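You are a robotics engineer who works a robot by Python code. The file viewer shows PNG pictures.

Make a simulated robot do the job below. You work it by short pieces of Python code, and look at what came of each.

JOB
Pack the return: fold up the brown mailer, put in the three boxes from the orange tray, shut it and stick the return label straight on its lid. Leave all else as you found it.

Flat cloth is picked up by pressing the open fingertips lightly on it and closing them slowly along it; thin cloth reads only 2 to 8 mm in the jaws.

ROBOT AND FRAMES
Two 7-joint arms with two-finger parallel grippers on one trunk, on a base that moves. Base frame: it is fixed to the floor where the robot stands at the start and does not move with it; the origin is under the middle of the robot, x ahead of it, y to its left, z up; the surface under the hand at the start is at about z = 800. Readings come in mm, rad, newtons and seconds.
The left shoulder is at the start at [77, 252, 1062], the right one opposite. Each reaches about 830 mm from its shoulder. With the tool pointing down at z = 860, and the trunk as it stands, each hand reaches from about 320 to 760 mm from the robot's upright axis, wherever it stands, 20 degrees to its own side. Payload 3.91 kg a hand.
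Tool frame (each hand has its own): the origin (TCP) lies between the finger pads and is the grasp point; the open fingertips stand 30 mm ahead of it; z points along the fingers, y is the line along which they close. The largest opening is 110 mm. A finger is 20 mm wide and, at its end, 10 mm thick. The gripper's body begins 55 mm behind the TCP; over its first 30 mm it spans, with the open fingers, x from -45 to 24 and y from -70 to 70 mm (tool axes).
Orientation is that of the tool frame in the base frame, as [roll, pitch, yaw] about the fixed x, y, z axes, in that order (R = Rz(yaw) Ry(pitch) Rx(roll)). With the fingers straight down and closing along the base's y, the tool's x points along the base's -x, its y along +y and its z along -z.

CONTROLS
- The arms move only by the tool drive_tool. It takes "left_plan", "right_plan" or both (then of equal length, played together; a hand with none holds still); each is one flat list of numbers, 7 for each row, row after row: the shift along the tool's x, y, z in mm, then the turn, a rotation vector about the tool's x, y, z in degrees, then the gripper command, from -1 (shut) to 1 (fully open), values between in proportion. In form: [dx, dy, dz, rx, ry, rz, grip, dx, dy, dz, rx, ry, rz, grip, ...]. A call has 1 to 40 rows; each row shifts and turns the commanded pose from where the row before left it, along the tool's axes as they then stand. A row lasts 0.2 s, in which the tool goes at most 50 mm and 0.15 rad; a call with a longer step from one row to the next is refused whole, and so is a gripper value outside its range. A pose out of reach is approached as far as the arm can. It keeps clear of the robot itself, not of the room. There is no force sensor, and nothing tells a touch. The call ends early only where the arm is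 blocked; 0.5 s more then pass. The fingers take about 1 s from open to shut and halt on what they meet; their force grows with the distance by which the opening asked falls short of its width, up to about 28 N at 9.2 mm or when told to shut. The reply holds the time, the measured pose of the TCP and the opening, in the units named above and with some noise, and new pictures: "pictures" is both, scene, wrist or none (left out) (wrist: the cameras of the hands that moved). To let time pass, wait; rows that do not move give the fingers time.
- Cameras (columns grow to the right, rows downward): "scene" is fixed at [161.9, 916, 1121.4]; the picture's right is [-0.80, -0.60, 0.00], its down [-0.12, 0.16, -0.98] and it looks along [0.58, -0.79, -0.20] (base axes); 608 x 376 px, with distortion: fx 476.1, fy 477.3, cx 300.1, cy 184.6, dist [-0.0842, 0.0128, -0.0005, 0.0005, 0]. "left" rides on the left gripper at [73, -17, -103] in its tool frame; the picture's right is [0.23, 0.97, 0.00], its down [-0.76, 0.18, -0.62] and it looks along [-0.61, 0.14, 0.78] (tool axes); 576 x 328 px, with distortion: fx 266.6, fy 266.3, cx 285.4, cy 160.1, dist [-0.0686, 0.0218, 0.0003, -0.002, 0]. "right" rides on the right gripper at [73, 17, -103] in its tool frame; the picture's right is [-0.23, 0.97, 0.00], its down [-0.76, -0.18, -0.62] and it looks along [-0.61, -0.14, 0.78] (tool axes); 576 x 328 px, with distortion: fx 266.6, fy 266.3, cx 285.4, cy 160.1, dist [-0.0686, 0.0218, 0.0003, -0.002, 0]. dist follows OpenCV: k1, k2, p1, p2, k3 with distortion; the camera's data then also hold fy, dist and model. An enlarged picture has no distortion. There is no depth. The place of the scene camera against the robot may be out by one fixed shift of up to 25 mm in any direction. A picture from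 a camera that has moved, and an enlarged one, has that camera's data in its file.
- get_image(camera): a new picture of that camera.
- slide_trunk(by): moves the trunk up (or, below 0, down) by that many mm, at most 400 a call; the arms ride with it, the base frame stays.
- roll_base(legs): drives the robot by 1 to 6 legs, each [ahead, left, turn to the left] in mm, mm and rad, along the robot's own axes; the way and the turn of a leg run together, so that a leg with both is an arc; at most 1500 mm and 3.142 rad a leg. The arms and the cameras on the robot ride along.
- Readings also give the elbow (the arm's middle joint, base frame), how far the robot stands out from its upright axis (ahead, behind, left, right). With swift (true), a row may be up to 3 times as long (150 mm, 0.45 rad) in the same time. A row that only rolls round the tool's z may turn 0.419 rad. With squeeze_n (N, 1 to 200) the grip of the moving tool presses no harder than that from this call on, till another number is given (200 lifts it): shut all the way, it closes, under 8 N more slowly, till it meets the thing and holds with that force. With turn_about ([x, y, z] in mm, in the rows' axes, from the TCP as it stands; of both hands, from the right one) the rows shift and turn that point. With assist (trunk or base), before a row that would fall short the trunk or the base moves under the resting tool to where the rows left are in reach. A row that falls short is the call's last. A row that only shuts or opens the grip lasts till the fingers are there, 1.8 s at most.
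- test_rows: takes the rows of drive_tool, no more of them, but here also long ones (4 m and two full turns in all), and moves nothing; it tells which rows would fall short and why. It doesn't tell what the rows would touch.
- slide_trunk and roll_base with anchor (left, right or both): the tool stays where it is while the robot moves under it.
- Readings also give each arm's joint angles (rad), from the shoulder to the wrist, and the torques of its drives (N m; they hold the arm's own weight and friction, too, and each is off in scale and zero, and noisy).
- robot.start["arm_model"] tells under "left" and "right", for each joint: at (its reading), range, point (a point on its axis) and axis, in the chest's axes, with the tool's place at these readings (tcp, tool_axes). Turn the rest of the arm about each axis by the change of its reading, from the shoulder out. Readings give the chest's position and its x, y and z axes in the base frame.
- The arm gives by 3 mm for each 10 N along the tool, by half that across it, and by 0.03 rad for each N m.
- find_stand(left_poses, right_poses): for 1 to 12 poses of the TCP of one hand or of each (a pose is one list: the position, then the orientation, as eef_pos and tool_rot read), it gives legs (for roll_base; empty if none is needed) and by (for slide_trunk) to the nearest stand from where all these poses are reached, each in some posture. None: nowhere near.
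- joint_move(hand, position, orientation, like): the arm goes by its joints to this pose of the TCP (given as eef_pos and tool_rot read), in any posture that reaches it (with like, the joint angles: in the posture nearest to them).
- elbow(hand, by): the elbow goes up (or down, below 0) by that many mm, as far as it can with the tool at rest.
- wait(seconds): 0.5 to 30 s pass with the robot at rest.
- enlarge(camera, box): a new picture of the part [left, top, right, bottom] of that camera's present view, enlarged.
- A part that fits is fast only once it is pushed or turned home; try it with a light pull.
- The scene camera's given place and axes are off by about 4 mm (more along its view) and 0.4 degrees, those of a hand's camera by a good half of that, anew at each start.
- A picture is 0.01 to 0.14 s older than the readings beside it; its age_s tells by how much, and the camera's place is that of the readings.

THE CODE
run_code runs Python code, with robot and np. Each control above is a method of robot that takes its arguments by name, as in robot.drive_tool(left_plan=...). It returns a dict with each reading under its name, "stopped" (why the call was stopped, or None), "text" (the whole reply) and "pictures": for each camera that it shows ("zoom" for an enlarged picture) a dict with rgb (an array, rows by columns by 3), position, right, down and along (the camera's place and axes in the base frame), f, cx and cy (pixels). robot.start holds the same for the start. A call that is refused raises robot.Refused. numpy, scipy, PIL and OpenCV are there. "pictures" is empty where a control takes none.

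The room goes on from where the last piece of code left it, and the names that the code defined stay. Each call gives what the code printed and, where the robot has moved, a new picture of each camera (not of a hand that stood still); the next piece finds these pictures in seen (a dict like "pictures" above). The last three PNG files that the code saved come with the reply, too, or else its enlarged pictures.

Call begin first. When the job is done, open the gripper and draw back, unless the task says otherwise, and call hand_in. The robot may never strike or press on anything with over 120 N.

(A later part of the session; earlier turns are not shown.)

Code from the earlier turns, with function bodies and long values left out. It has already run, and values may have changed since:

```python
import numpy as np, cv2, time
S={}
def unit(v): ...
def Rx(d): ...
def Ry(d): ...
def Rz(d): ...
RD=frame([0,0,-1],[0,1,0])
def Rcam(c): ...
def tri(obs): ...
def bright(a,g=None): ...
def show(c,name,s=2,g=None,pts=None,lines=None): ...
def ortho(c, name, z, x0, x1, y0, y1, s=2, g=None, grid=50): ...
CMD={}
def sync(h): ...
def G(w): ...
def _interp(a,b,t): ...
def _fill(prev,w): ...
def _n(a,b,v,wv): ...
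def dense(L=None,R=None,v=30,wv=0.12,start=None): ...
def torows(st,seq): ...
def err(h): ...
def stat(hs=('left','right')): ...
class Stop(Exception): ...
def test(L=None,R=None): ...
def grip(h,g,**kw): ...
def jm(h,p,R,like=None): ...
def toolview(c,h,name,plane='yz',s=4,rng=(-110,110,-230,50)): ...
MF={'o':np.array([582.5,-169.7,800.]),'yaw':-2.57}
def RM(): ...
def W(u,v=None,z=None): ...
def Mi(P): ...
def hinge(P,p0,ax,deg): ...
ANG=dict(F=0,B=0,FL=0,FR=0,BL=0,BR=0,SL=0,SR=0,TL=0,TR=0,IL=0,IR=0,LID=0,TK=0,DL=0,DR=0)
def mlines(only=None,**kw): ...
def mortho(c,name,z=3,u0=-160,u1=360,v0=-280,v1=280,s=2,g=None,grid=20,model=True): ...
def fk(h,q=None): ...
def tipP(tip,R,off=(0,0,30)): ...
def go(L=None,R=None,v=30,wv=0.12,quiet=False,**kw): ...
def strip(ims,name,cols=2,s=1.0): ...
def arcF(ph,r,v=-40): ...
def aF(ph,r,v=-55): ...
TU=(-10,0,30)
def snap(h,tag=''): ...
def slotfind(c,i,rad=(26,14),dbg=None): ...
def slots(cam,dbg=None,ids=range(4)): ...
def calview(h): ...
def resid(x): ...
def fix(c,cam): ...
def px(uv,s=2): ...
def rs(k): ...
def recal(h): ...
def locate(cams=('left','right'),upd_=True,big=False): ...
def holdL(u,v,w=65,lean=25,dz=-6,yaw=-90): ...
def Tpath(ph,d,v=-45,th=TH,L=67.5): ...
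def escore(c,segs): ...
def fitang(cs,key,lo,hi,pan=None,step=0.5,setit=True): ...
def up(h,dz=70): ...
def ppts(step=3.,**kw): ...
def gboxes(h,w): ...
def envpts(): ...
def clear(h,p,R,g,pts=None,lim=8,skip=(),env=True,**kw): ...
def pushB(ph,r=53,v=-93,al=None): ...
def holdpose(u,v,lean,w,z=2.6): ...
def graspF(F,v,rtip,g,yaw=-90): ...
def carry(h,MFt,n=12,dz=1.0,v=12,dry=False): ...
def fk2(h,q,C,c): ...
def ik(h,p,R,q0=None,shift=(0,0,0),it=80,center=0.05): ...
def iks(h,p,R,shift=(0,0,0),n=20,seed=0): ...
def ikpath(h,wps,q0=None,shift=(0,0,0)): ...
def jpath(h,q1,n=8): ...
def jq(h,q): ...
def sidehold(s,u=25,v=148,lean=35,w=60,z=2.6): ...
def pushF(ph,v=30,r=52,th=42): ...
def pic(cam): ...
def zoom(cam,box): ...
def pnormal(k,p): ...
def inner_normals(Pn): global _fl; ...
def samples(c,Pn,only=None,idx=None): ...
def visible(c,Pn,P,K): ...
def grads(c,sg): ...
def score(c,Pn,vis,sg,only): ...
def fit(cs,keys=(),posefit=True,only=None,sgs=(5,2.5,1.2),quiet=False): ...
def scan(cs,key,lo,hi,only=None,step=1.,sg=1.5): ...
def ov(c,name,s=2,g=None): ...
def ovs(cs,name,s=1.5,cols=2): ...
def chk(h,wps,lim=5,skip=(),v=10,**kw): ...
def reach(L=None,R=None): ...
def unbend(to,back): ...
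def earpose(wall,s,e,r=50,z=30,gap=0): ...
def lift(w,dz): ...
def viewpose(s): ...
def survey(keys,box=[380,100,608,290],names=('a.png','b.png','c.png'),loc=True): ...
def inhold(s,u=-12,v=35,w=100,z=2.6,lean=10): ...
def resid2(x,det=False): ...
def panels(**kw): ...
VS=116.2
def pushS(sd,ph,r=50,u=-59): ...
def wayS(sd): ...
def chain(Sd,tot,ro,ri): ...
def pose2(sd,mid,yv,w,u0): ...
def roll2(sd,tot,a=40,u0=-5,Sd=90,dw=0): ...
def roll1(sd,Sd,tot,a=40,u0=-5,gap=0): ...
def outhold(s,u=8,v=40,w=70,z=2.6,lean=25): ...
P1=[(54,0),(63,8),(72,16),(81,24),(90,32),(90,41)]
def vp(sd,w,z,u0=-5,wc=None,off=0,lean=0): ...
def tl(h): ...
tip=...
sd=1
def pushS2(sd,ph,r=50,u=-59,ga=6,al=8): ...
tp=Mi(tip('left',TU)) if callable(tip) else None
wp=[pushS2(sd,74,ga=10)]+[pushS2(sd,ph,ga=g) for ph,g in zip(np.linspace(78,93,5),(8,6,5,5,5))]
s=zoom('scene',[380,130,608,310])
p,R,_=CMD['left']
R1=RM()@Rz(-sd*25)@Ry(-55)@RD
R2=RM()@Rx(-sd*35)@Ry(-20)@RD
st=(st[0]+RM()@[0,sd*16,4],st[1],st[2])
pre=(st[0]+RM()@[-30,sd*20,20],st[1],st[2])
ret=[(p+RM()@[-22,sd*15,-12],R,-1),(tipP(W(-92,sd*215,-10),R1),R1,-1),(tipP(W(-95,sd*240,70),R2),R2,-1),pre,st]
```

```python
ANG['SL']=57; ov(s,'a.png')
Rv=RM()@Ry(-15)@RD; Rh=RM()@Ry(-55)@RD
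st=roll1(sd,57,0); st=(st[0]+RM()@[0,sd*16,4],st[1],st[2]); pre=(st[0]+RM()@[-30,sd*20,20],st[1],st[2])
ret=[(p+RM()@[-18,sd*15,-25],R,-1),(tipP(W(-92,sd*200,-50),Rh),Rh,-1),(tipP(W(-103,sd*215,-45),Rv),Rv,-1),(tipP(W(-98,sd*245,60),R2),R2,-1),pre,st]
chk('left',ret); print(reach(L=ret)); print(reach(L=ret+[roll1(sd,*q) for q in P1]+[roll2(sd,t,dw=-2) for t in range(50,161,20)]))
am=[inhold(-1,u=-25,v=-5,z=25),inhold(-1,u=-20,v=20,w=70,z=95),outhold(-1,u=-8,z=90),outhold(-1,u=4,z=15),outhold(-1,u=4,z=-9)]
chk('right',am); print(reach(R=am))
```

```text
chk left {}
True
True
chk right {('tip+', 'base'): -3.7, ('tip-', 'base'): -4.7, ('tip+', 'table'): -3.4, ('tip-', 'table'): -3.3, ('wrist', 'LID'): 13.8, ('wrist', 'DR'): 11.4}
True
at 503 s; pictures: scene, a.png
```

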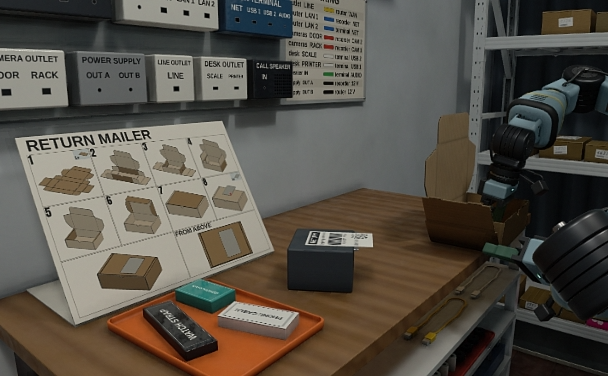

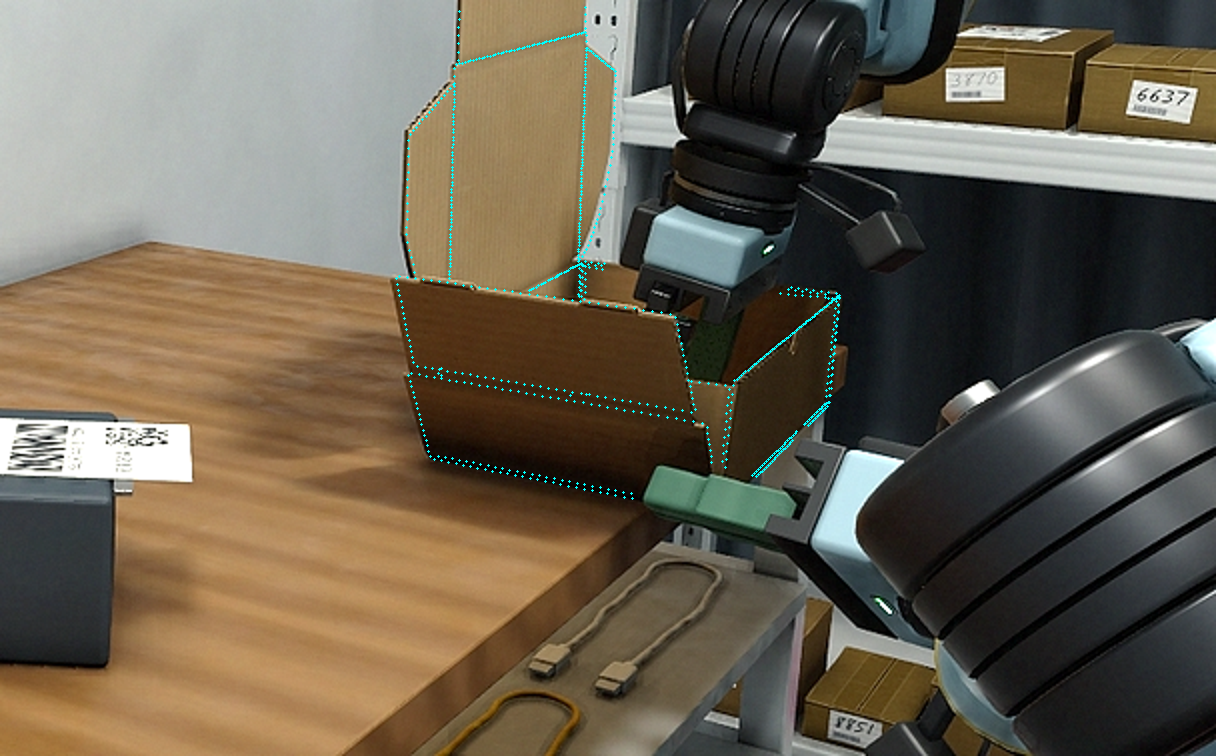

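```python
go(L=ret[:4],v=25,wv=0.13)
go(L=ret[4:5],R=am[:1],v=25,wv=0.13)
go(R=am[1:3],v=25,wv=0.13)
a=pic('left');b=pic('right');s=zoom('scene',[380,110,608,300])
old=dict(o=MF['o'].copy(),yaw=MF['yaw'])
fit([a,b,s],['SL'],sgs=(3,1.2)); ov(a,'a.png');ov(b,'b.png');ov(s,'c.png')
```

```text
L p [352.3  85.7 884.5] err [1.3 0.4 1.4] aerr [-0.4  0.1 -0.1] w 0.0 q [ 1.71  1.49 -1.25  2.34  1.6  -0.83  0.94] elb [  73.  409. 1049.]
L p [425.2  89.2 893.5] err [ 0.8  0.1 -0. ] aerr [-0.2  0.1 -0.1] w 80.5 q [ 1.67  1.23 -1.25  1.7   2.54 -1.09  0.12] elb [ 148.  381. 1008.]
R p [ 431.3 -171.2  857.3] err [-3.3  1.1  1. ] aerr [-0.1 -0.1 -0. ] w 99.8 q [ 2.43  0.12 -1.98  1.62  1.68 -1.18  1.43] elb [ 305. -449. 1145.]
R p [ 444.9 -220.3  921.4] err [-1.2  0.9 -0. ] aerr [ 0.3 -0.2  0. ] w 70.3 q [ 2.25  0.49 -1.65  1.66  1.87 -1.14 -0.48] elb [ 279. -565. 1100.]
fit o [ 453.7 -176. ] yaw -1.45 moved [-1.2  1.7] -0.48 {'SL': np.float64(57.0)} score 650 n [606, 506, 210]
at 513 s; pictures: scene, right, left, a.png, b.png, c.png
```

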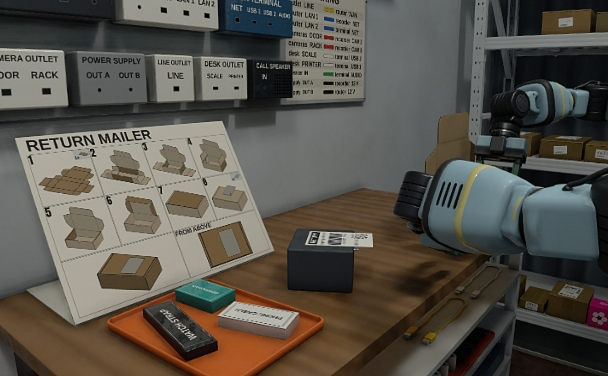

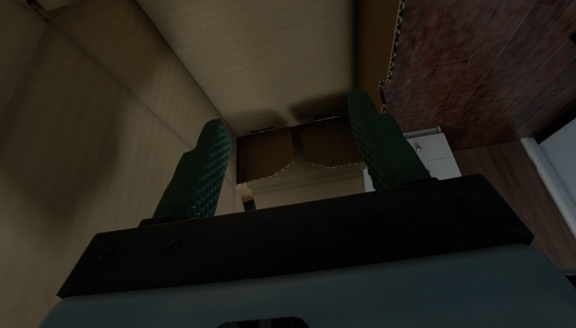

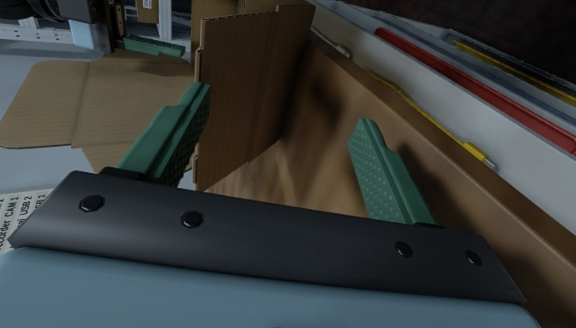

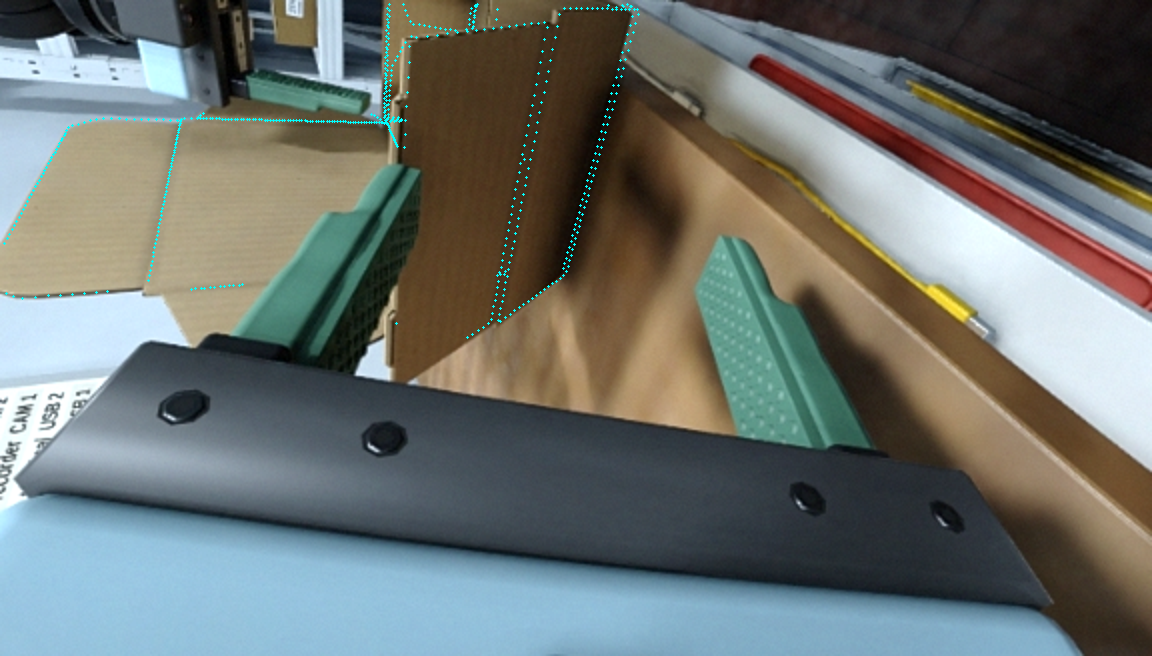

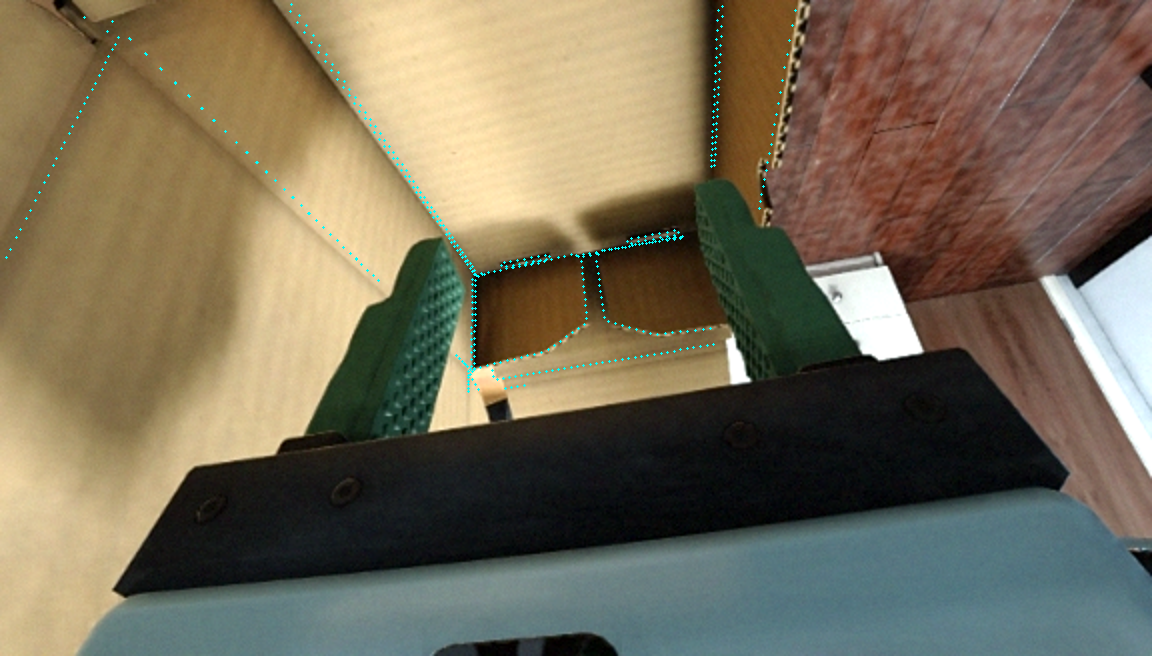

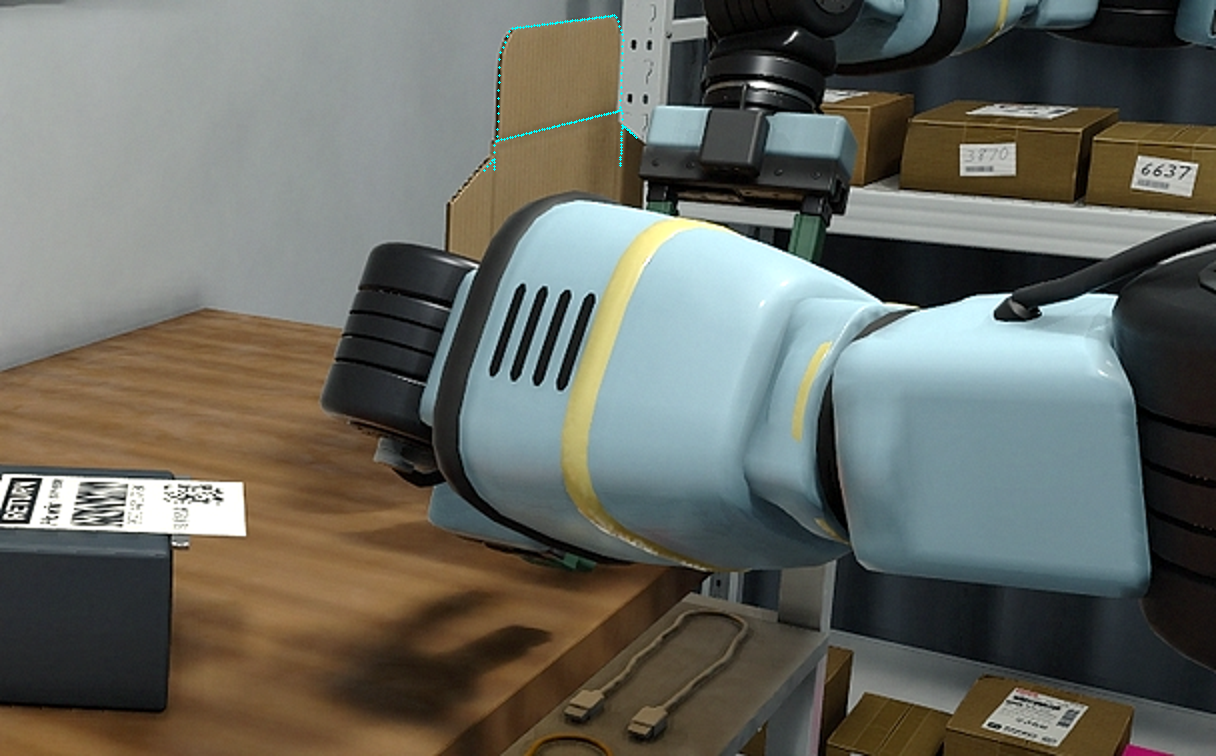

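```python
MF['o']=(MF['o']+old['o'])/2; MF['yaw']=(MF['yaw']+old['yaw'])/2
st=roll1(sd,57,0); st=(st[0]+RM()@[0,sd*16,4],st[1],st[2])
go(R=[outhold(-1,u=4,z=15)],L=[st],v=25)
go(R=[outhold(-1,u=4,z=-9)],v=10)
PL=[(57,0),(65,8),(73,16),(81,24),(90,32),(90,41)]
go(L=[roll1(sd,*q) for q in PL],v=8,wv=0.08)
ANG.update(SL=90,TL=20,IL=20)
a=pic('left');b=pic('right'); ov(a,'a.png');ov(b,'b.png')
```

```text
L p [456.4  68.4 873.9] err [ 2.  -1.1  0.4] aerr [-0.   0.3 -0.4] w 80.5 q [ 1.67  1.1  -1.26  1.58  2.5  -1.1   0.11] elb [177. 361. 993.]
R p [ 454.8 -219.1  847. ] err [-2.5  1.4  0.6] aerr [ 0.2 -0.1  0.3] w 70.3 q [ 2.16  0.46 -1.74  1.6   1.81 -1.03 -0.54] elb [ 289. -557. 1067.]
R p [ 455.  -219.2  834.4] err [-2.3  1.3 12. ] aerr [ 0.4 -0.1  0.4] w 70.3 q [ 2.13  0.46 -1.74  1.59  1.8  -1.01 -0.55] elb [ 286. -556. 1057.]
L p [453.1 -43.3 886.1] err [1.  0.7 2.7] aerr [-0.3  0.1 -0.3] w 80.6 q [ 1.72  0.94 -1.3   1.71  2.35 -0.88  0.34] elb [219. 323. 982.]
at 520 s; pictures: scene, right, left, a.png, b.png
```

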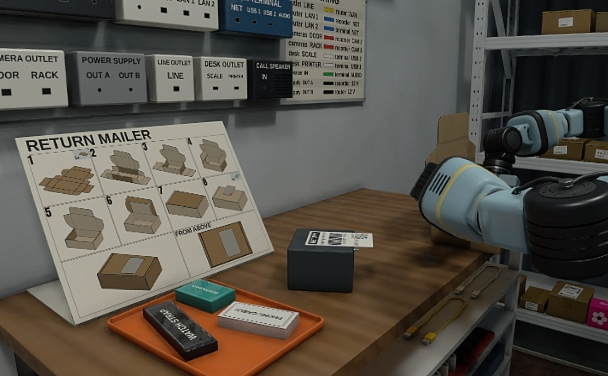

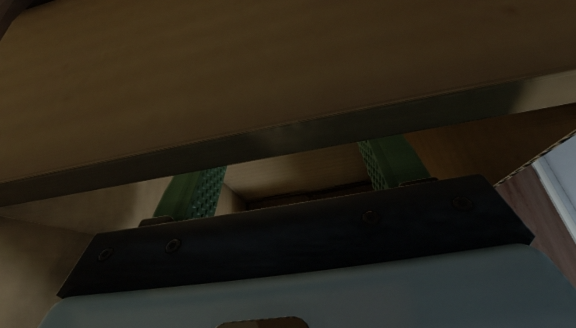

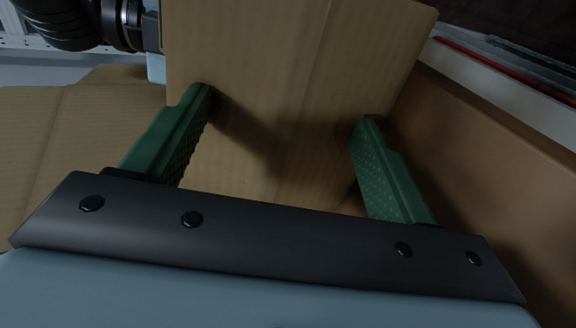

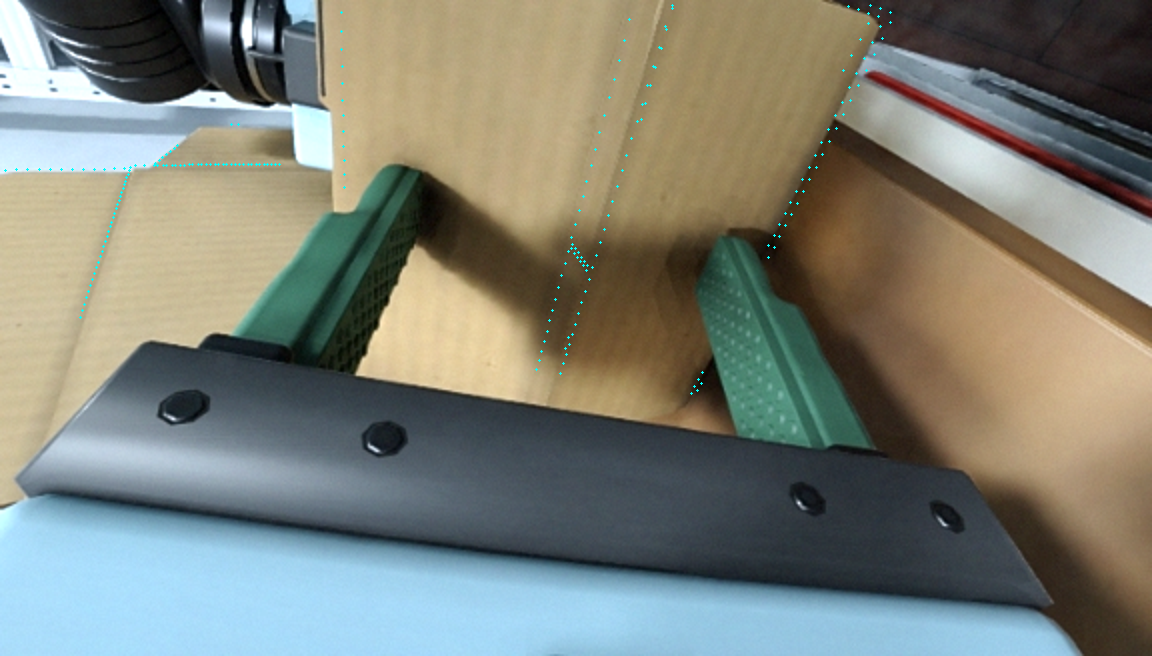

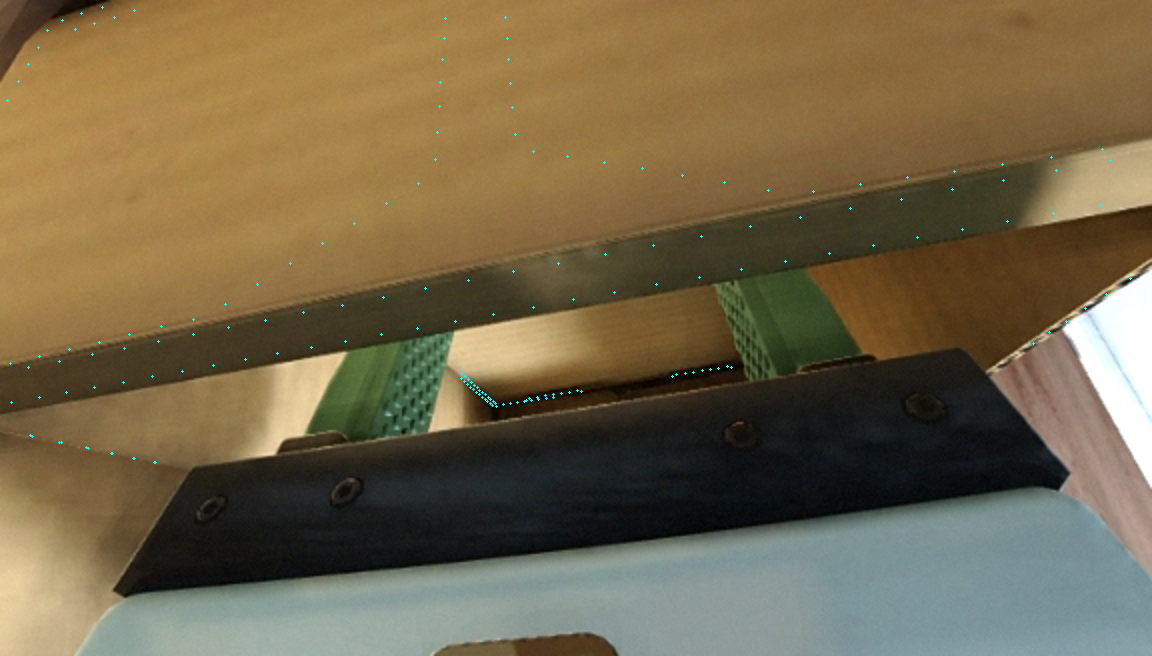

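```python
go(L=[roll2(sd,t,dw=-2) for t in range(50,111,10)],v=8,wv=0.08)
ANG.update(TL=55,IL=55); a=pic('left'); ov(a,'a.png')
go(L=[roll2(sd,t,dw=-2) for t in range(120,151,10)],v=8,wv=0.08)
ANG.update(TL=75,IL=75)
a=pic('left');b=zoom('right',[185,150,385,240]); ov(a,'b.png');ov(b,'c.png'); stat(['left','right'])
```

```text
L p [451.6 -64.5 871.3] err [-0.   0.   1.3] aerr [ 0.  -0.1  0.2] w 51.1 q [ 2.08  0.8  -1.6   1.77  1.89 -1.01  0.88] elb [ 270.  287. 1048.]
L p [451.1 -67.8 866.1] err [-0.5 -1.8  3.5] aerr [ 0.1 -0.   0.1] w 29.1 q [ 2.22  0.64 -1.73  1.74  1.75 -1.22  1.08] elb [ 296.  245. 1082.]
L p [451.1 -67.8 866.1] err [-0.5 -1.8  3.5] aerr [ 0.1 -0.   0.1] w 29.1 q [ 2.22  0.64 -1.73  1.74  1.75 -1.22  1.08] elb [ 296.  245. 1082.]
R p [ 455.1 -219.1  834.4] err [-2.2  1.4 12. ] aerr [ 0.5 -0.1  0.3] w 70.3 q [ 2.13  0.46 -1.74  1.59  1.8  -1.01 -0.55] elb [ 285. -554. 1056.]
at 525 s; pictures: scene, left, a.png, b.png, c.png
```

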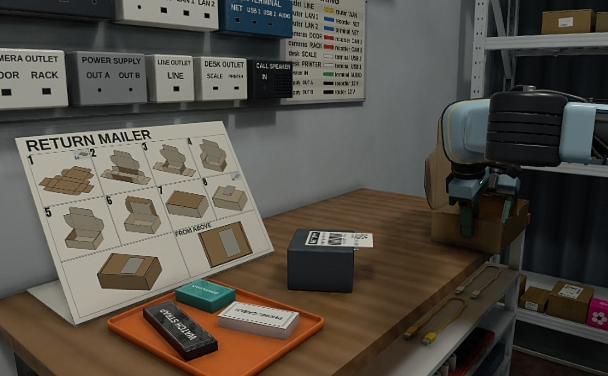

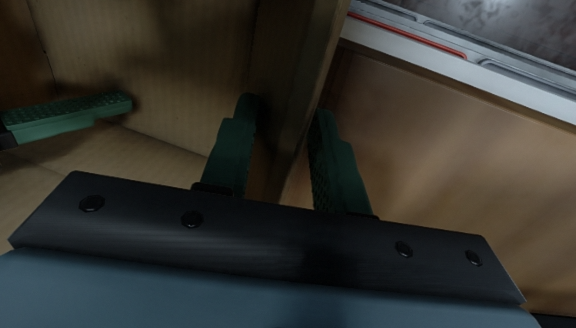

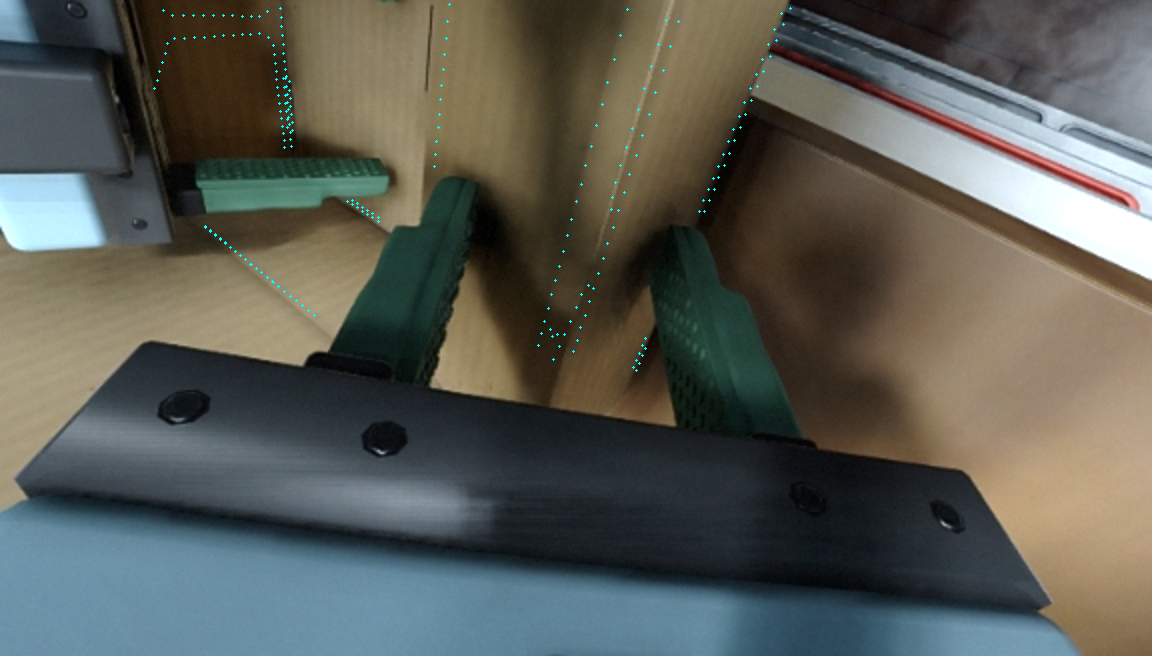

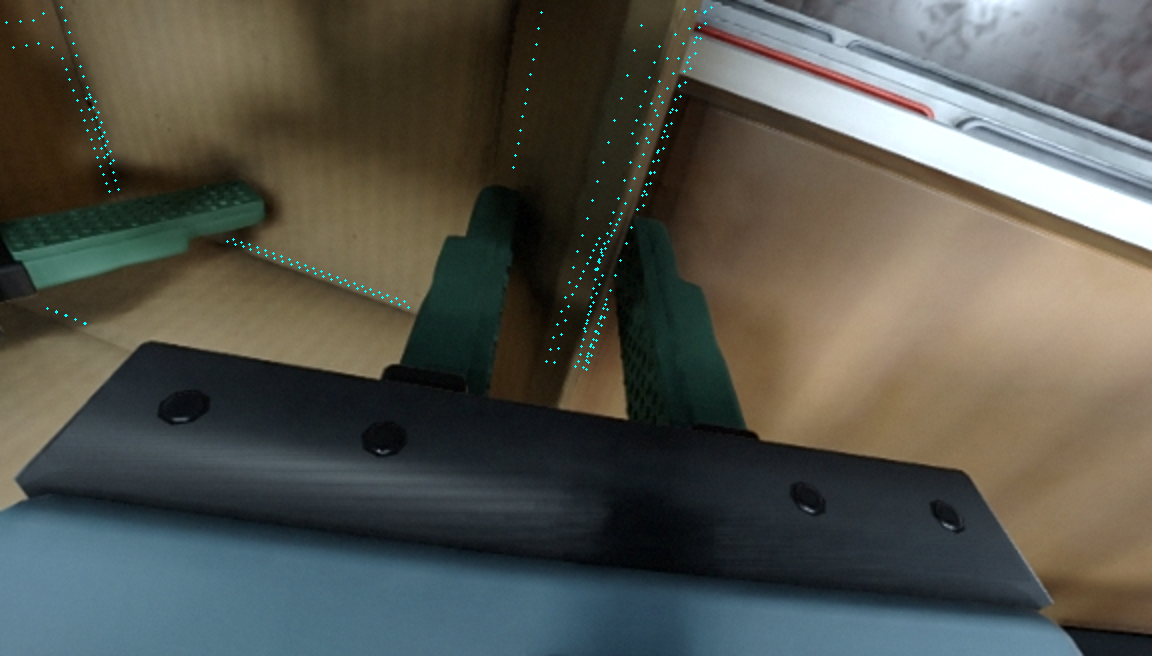

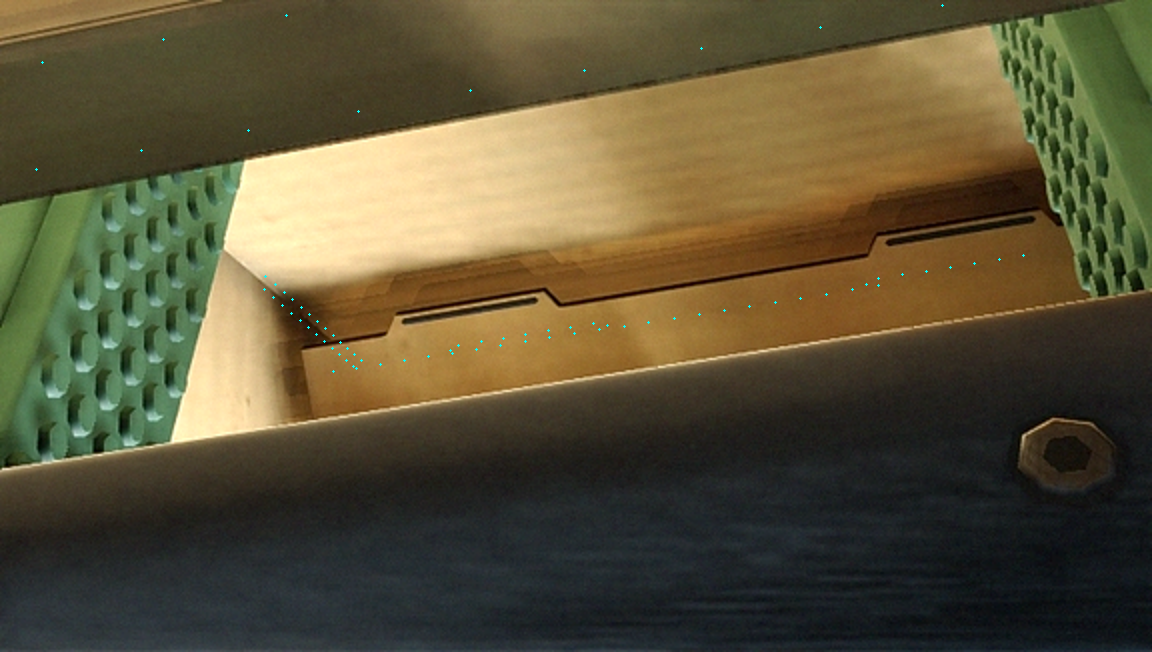

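```python
go(L=[vp(sd,28,37,wc=27,off=-1),vp(sd,31,26,wc=30,off=-1),vp(sd,35,13,wc=34,off=-1)],v=6,wv=0.06)
b=zoom('right',[185,165,385,240]); show(b,'a.png')
go(L=[vp(sd,29,12,wc=26)],v=4)
for wc in (18,10,0):
    go(L=[vp(sd,max(S['left_width']-4,9.4),16,wc=wc)],v=3)
    grip('left',CMD['left'][2])
go(L=[vp(sd,S['left_width'],16,wc=0)],v=3)
b=zoom('right',[185,165,385,240]); show(b,'b.png'); a=pic('left'); ANG.update(TL=90,IL=90); ov(a,'c.png')
```

```text
L p [451.  -76.  844.6] err [-0.4 -0.2  1.6] aerr [-0.2  0.1 -0.1] w 34.7 q [ 2.24  0.48 -1.82  1.66  1.66 -1.36  1.19] elb [ 319.  198. 1094.]
L p [451.  -74.8 843.1] err [-0.4 -1.   1.1] aerr [-0.4 -0.2 -0.1] w 28.3 q [ 2.24  0.48 -1.82  1.67  1.65 -1.36  1.19] elb [ 317.  195. 1096.]
L p [451.1 -72.3 844.7] err [-0.4 -0.9 -1.3] aerr [-0.9  0.1  0.2] w 23.2 q [ 2.24  0.5  -1.82  1.67  1.66 -1.36  1.18] elb [ 313.  200. 1093.]
L p [451.1 -72.1 844.8] err [-0.4 -0.7 -1.2] aerr [-0.9  0.  -0. ] w 22.8 q [ 2.24  0.5  -1.82  1.67  1.66 -1.35  1.18] elb [ 316.  202. 1097.]
L p [451.2 -68.  846.5] err [-0.3  0.7  0.5] aerr [-0.6  0.4  0. ] w 15.2 q [ 2.24  0.5  -1.82  1.67  1.66 -1.36  1.18] elb [ 317.  202. 1097.]
L p [451.2 -68.1 846.5] err [-0.3  0.6  0.5] aerr [-0.1  0.1  0.3] w 15.3 q [ 2.24  0.5  -1.82  1.67  1.66 -1.37  1.18] elb [ 318.  202. 1095.]
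L p [451.5 -64.4 846.5] err [-0.1  0.5  0.5] aerr [0.  0.1 0.2] w 9.1 q [ 2.24  0.5  -1.82  1.67  1.66 -1.37  1.18] elb [ 315.  199. 1096.]
L p [451.5 -64.4 846.5] err [-0.1  0.5  0.5] aerr [0.  0.1 0.2] w 9.1 q [ 2.24  0.5  -1.82  1.67  1.66 -1.37  1.18] elb [ 315.  199. 1096.]
L p [451.5 -64.3 846.5] err [-0.1 -0.5  0.5] aerr [-0.   0.1  0.2] w 9.1 q [ 2.24  0.5  -1.82  1.67  1.66 -1.37  1.18] elb [ 315.  199. 1096.]
at 532 s; pictures: scene, left, a.png, b.png, c.png
```

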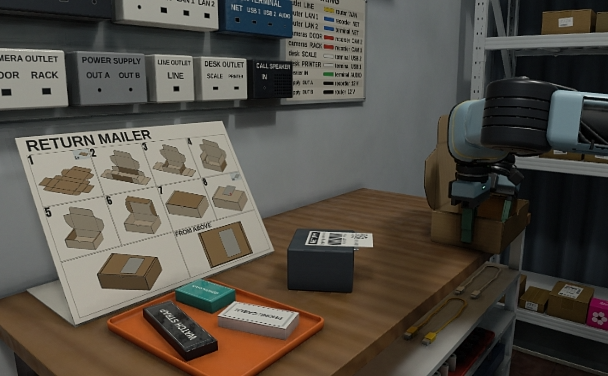

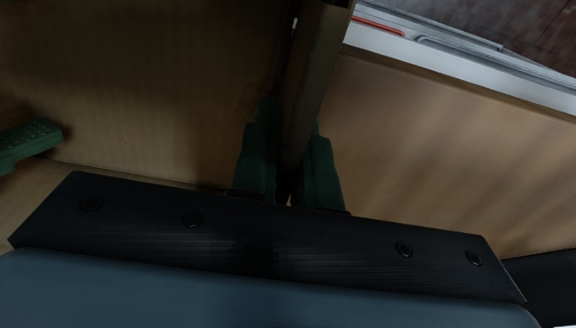

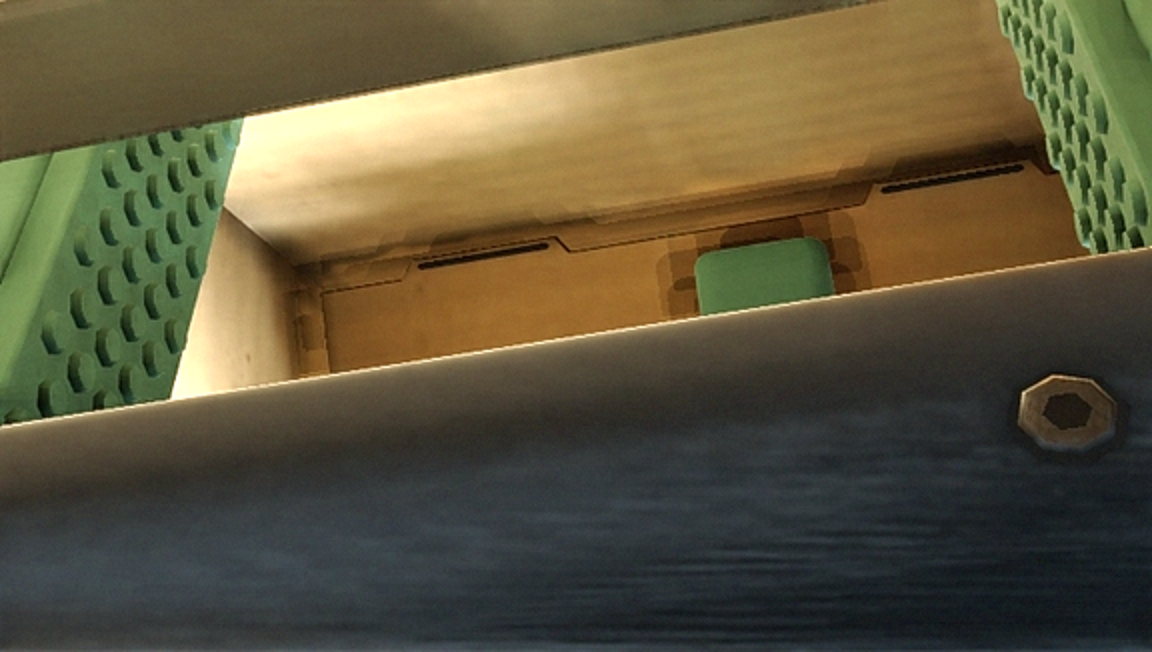

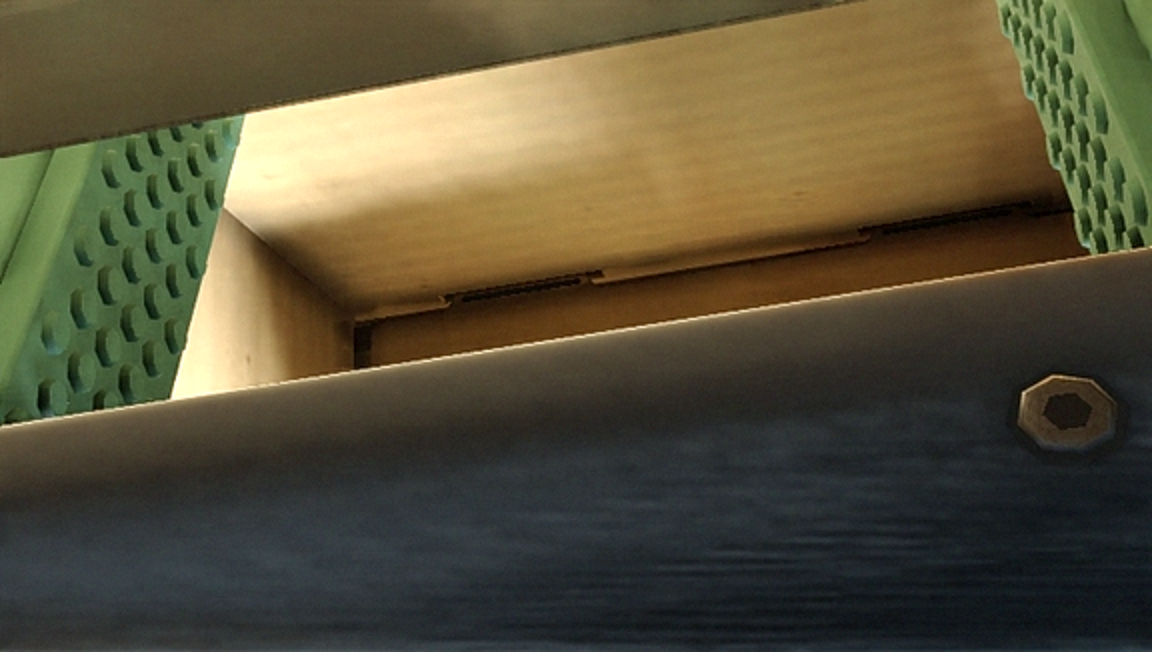

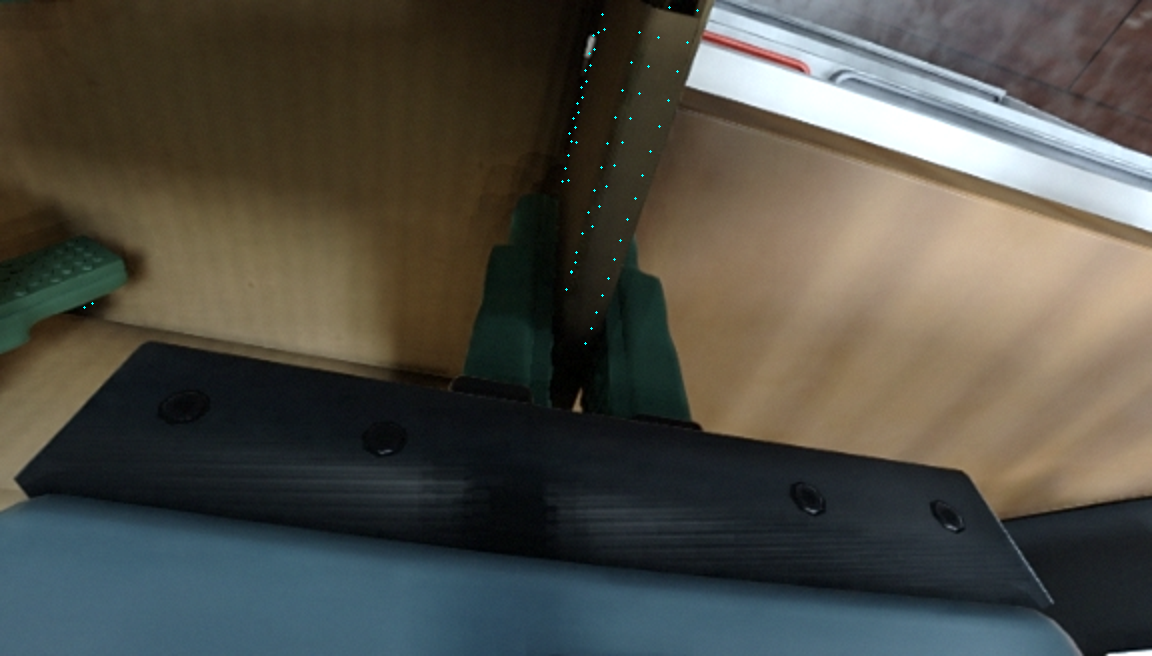

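```python
go(L=[vp(sd,9.4,13,wc=0)],v=2,squeeze_n=14)
go(L=[vp(sd,9.4,9,wc=0)],v=2)
b=zoom('right',[215,170,385,235]); show(b,'a.png')
go(L=[vp(sd,9.4,13,wc=0)],v=2)
go(L=[vp(sd,9.4,13,wc=16)],v=2,squeeze_n=200); grip('left',G(16))
b=zoom('right',[215,170,385,235]); show(b,'b.png')
grip('left',G(30))
b=zoom('right',[215,170,385,235]); show(b,'c.png')
```

```text
L p [451.5 -64.3 846.5] err [-0.1 -0.3  3.5] aerr [-0.   0.1  0.2] w 9.1 q [ 2.24  0.5  -1.82  1.67  1.66 -1.37  1.18] elb [ 315.  199. 1096.]
L p [451.5 -64.2 846.2] err [-0.1 -0.2  7.2] aerr [-0.   0.1  0.2] w 9.3 q [ 2.24  0.5  -1.82  1.67  1.66 -1.37  1.18] elb [ 315.  204. 1094.]
L p [451.5 -64.3 846.1] err [-0.1 -0.3  3.1] aerr [-0.   0.1  0.2] w 9.2 q [ 2.24  0.51 -1.82  1.67  1.65 -1.37  1.18] elb [ 312.  204. 1097.]
L p [452.3 -64.6 843.3] err [ 0.7 -0.6  0.3] aerr [-0.1 -0.1 -0.3] w 16.2 q [ 2.23  0.51 -1.82  1.67  1.65 -1.37  1.17] elb [ 317.  206. 1094.]
L p [452.7 -64.8 843.2] err [ 1.1 -0.8  0.2] aerr [-0.1 -0.1 -0.3] w 16.2 q [ 2.23  0.51 -1.82  1.67  1.65 -1.37  1.17] elb [ 317.  206. 1094.]
L p [452.9 -64.4 843.8] err [ 1.3 -0.4  0.8] aerr [-0.1 -0.1 -0.3] w 30.3 q [ 2.23  0.5  -1.82  1.67  1.65 -1.36  1.17] elb [ 315.  205. 1093.]
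at 537 s; pictures: scene, left, a.png, b.png, c.png
```

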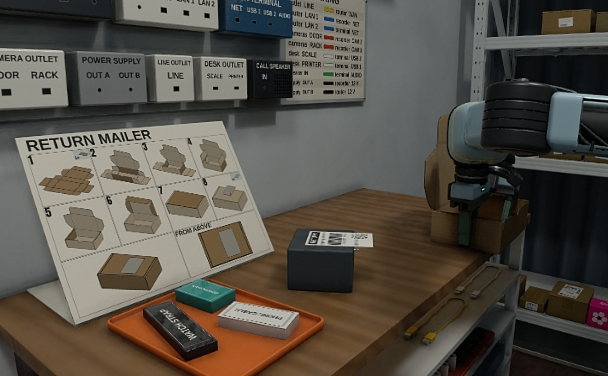

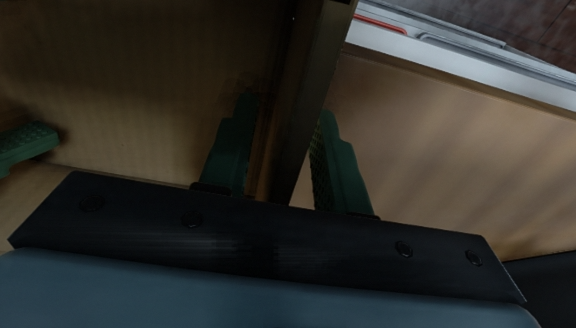

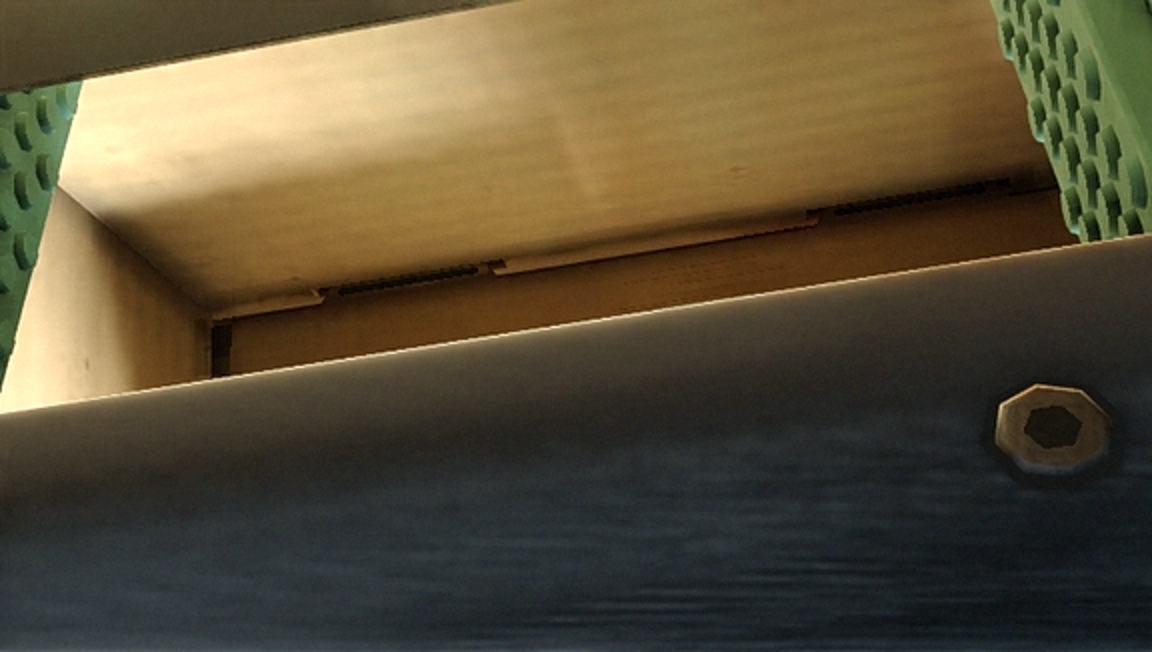

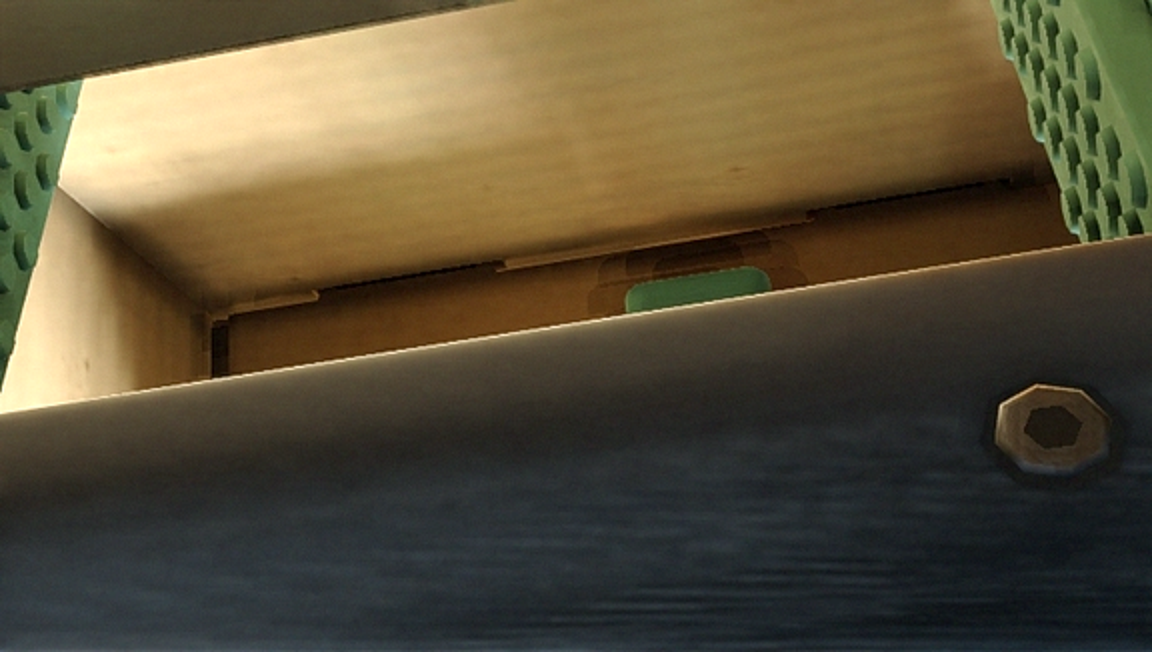

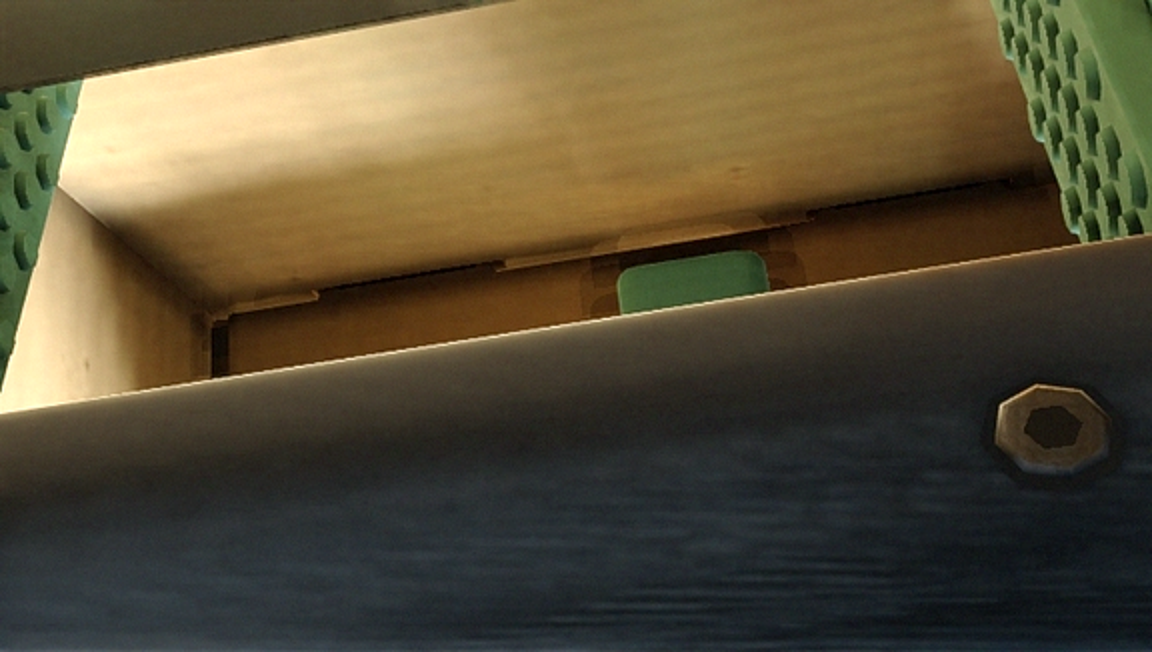

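```python
go(L=[vp(sd,9.4,95,wc=30)],v=20)
go(R=[outhold(-1,u=4,z=15),outhold(-1,u=-8,z=95)],v=20)
go(L=[(W(-40,125,190),RM()@RD,1),viewpose(1)],R=[(W(-50,-90,190),RM()@Rz(60)@RD,1),viewpose(-1)],v=30,wv=0.13)
ANG.update(SL=90,TL=90,IL=90,FL=90,BL=90)
a,b,s=survey(['SL','SR','F','B','LID'])
```

```text
L p [453.9 -65.1 925.5] err [ 2.3 -1.1  0.5] aerr [-0.1 -0.1 -0.3] w 30.3 q [ 2.35  0.51 -1.74  1.66  1.76 -1.5   1.15] elb [ 309.  203. 1130.]
R p [ 443.6 -219.9  926.4] err [-1.7  0.4 -0. ] aerr [ 0.  -0.1  0.2] w 70.3 q [ 2.24  0.48 -1.65  1.66  1.87 -1.14 -0.48] elb [ 279. -564. 1105.]
L p [ 399.7  -41.8 1052.1] err [ 2.6 -1.2  2.1] aerr [-0.3  0.1  0.3] w 110.0 q [ 2.54  0.61 -1.56  1.78  1.96 -1.73  0.8 ] elb [ 282.  238. 1179.]
R p [ 388.9 -309.9 1049.8] err [-2.5  0.6 -0.2] aerr [ 0.1 -0.1  0. ] w 110.0 q [ 2.67  0.54 -1.74  1.75  2.04 -1.61  0.72] elb [ 235. -577. 1218.]
fit o [ 455.5 -177.9] yaw -1.62 moved [0.7 1.4] 0.38 {'SL': np.float64(92.2), 'SR': np.float64(90.8), 'F': np.float64(89.1), 'B': np.float64(88.1), 'LID': np.float64(1.2)} score 1435 n [809, 756, 1202]
t 543.4
at 543 s; pictures: scene, right, left, a.png, b.png, c.png
```

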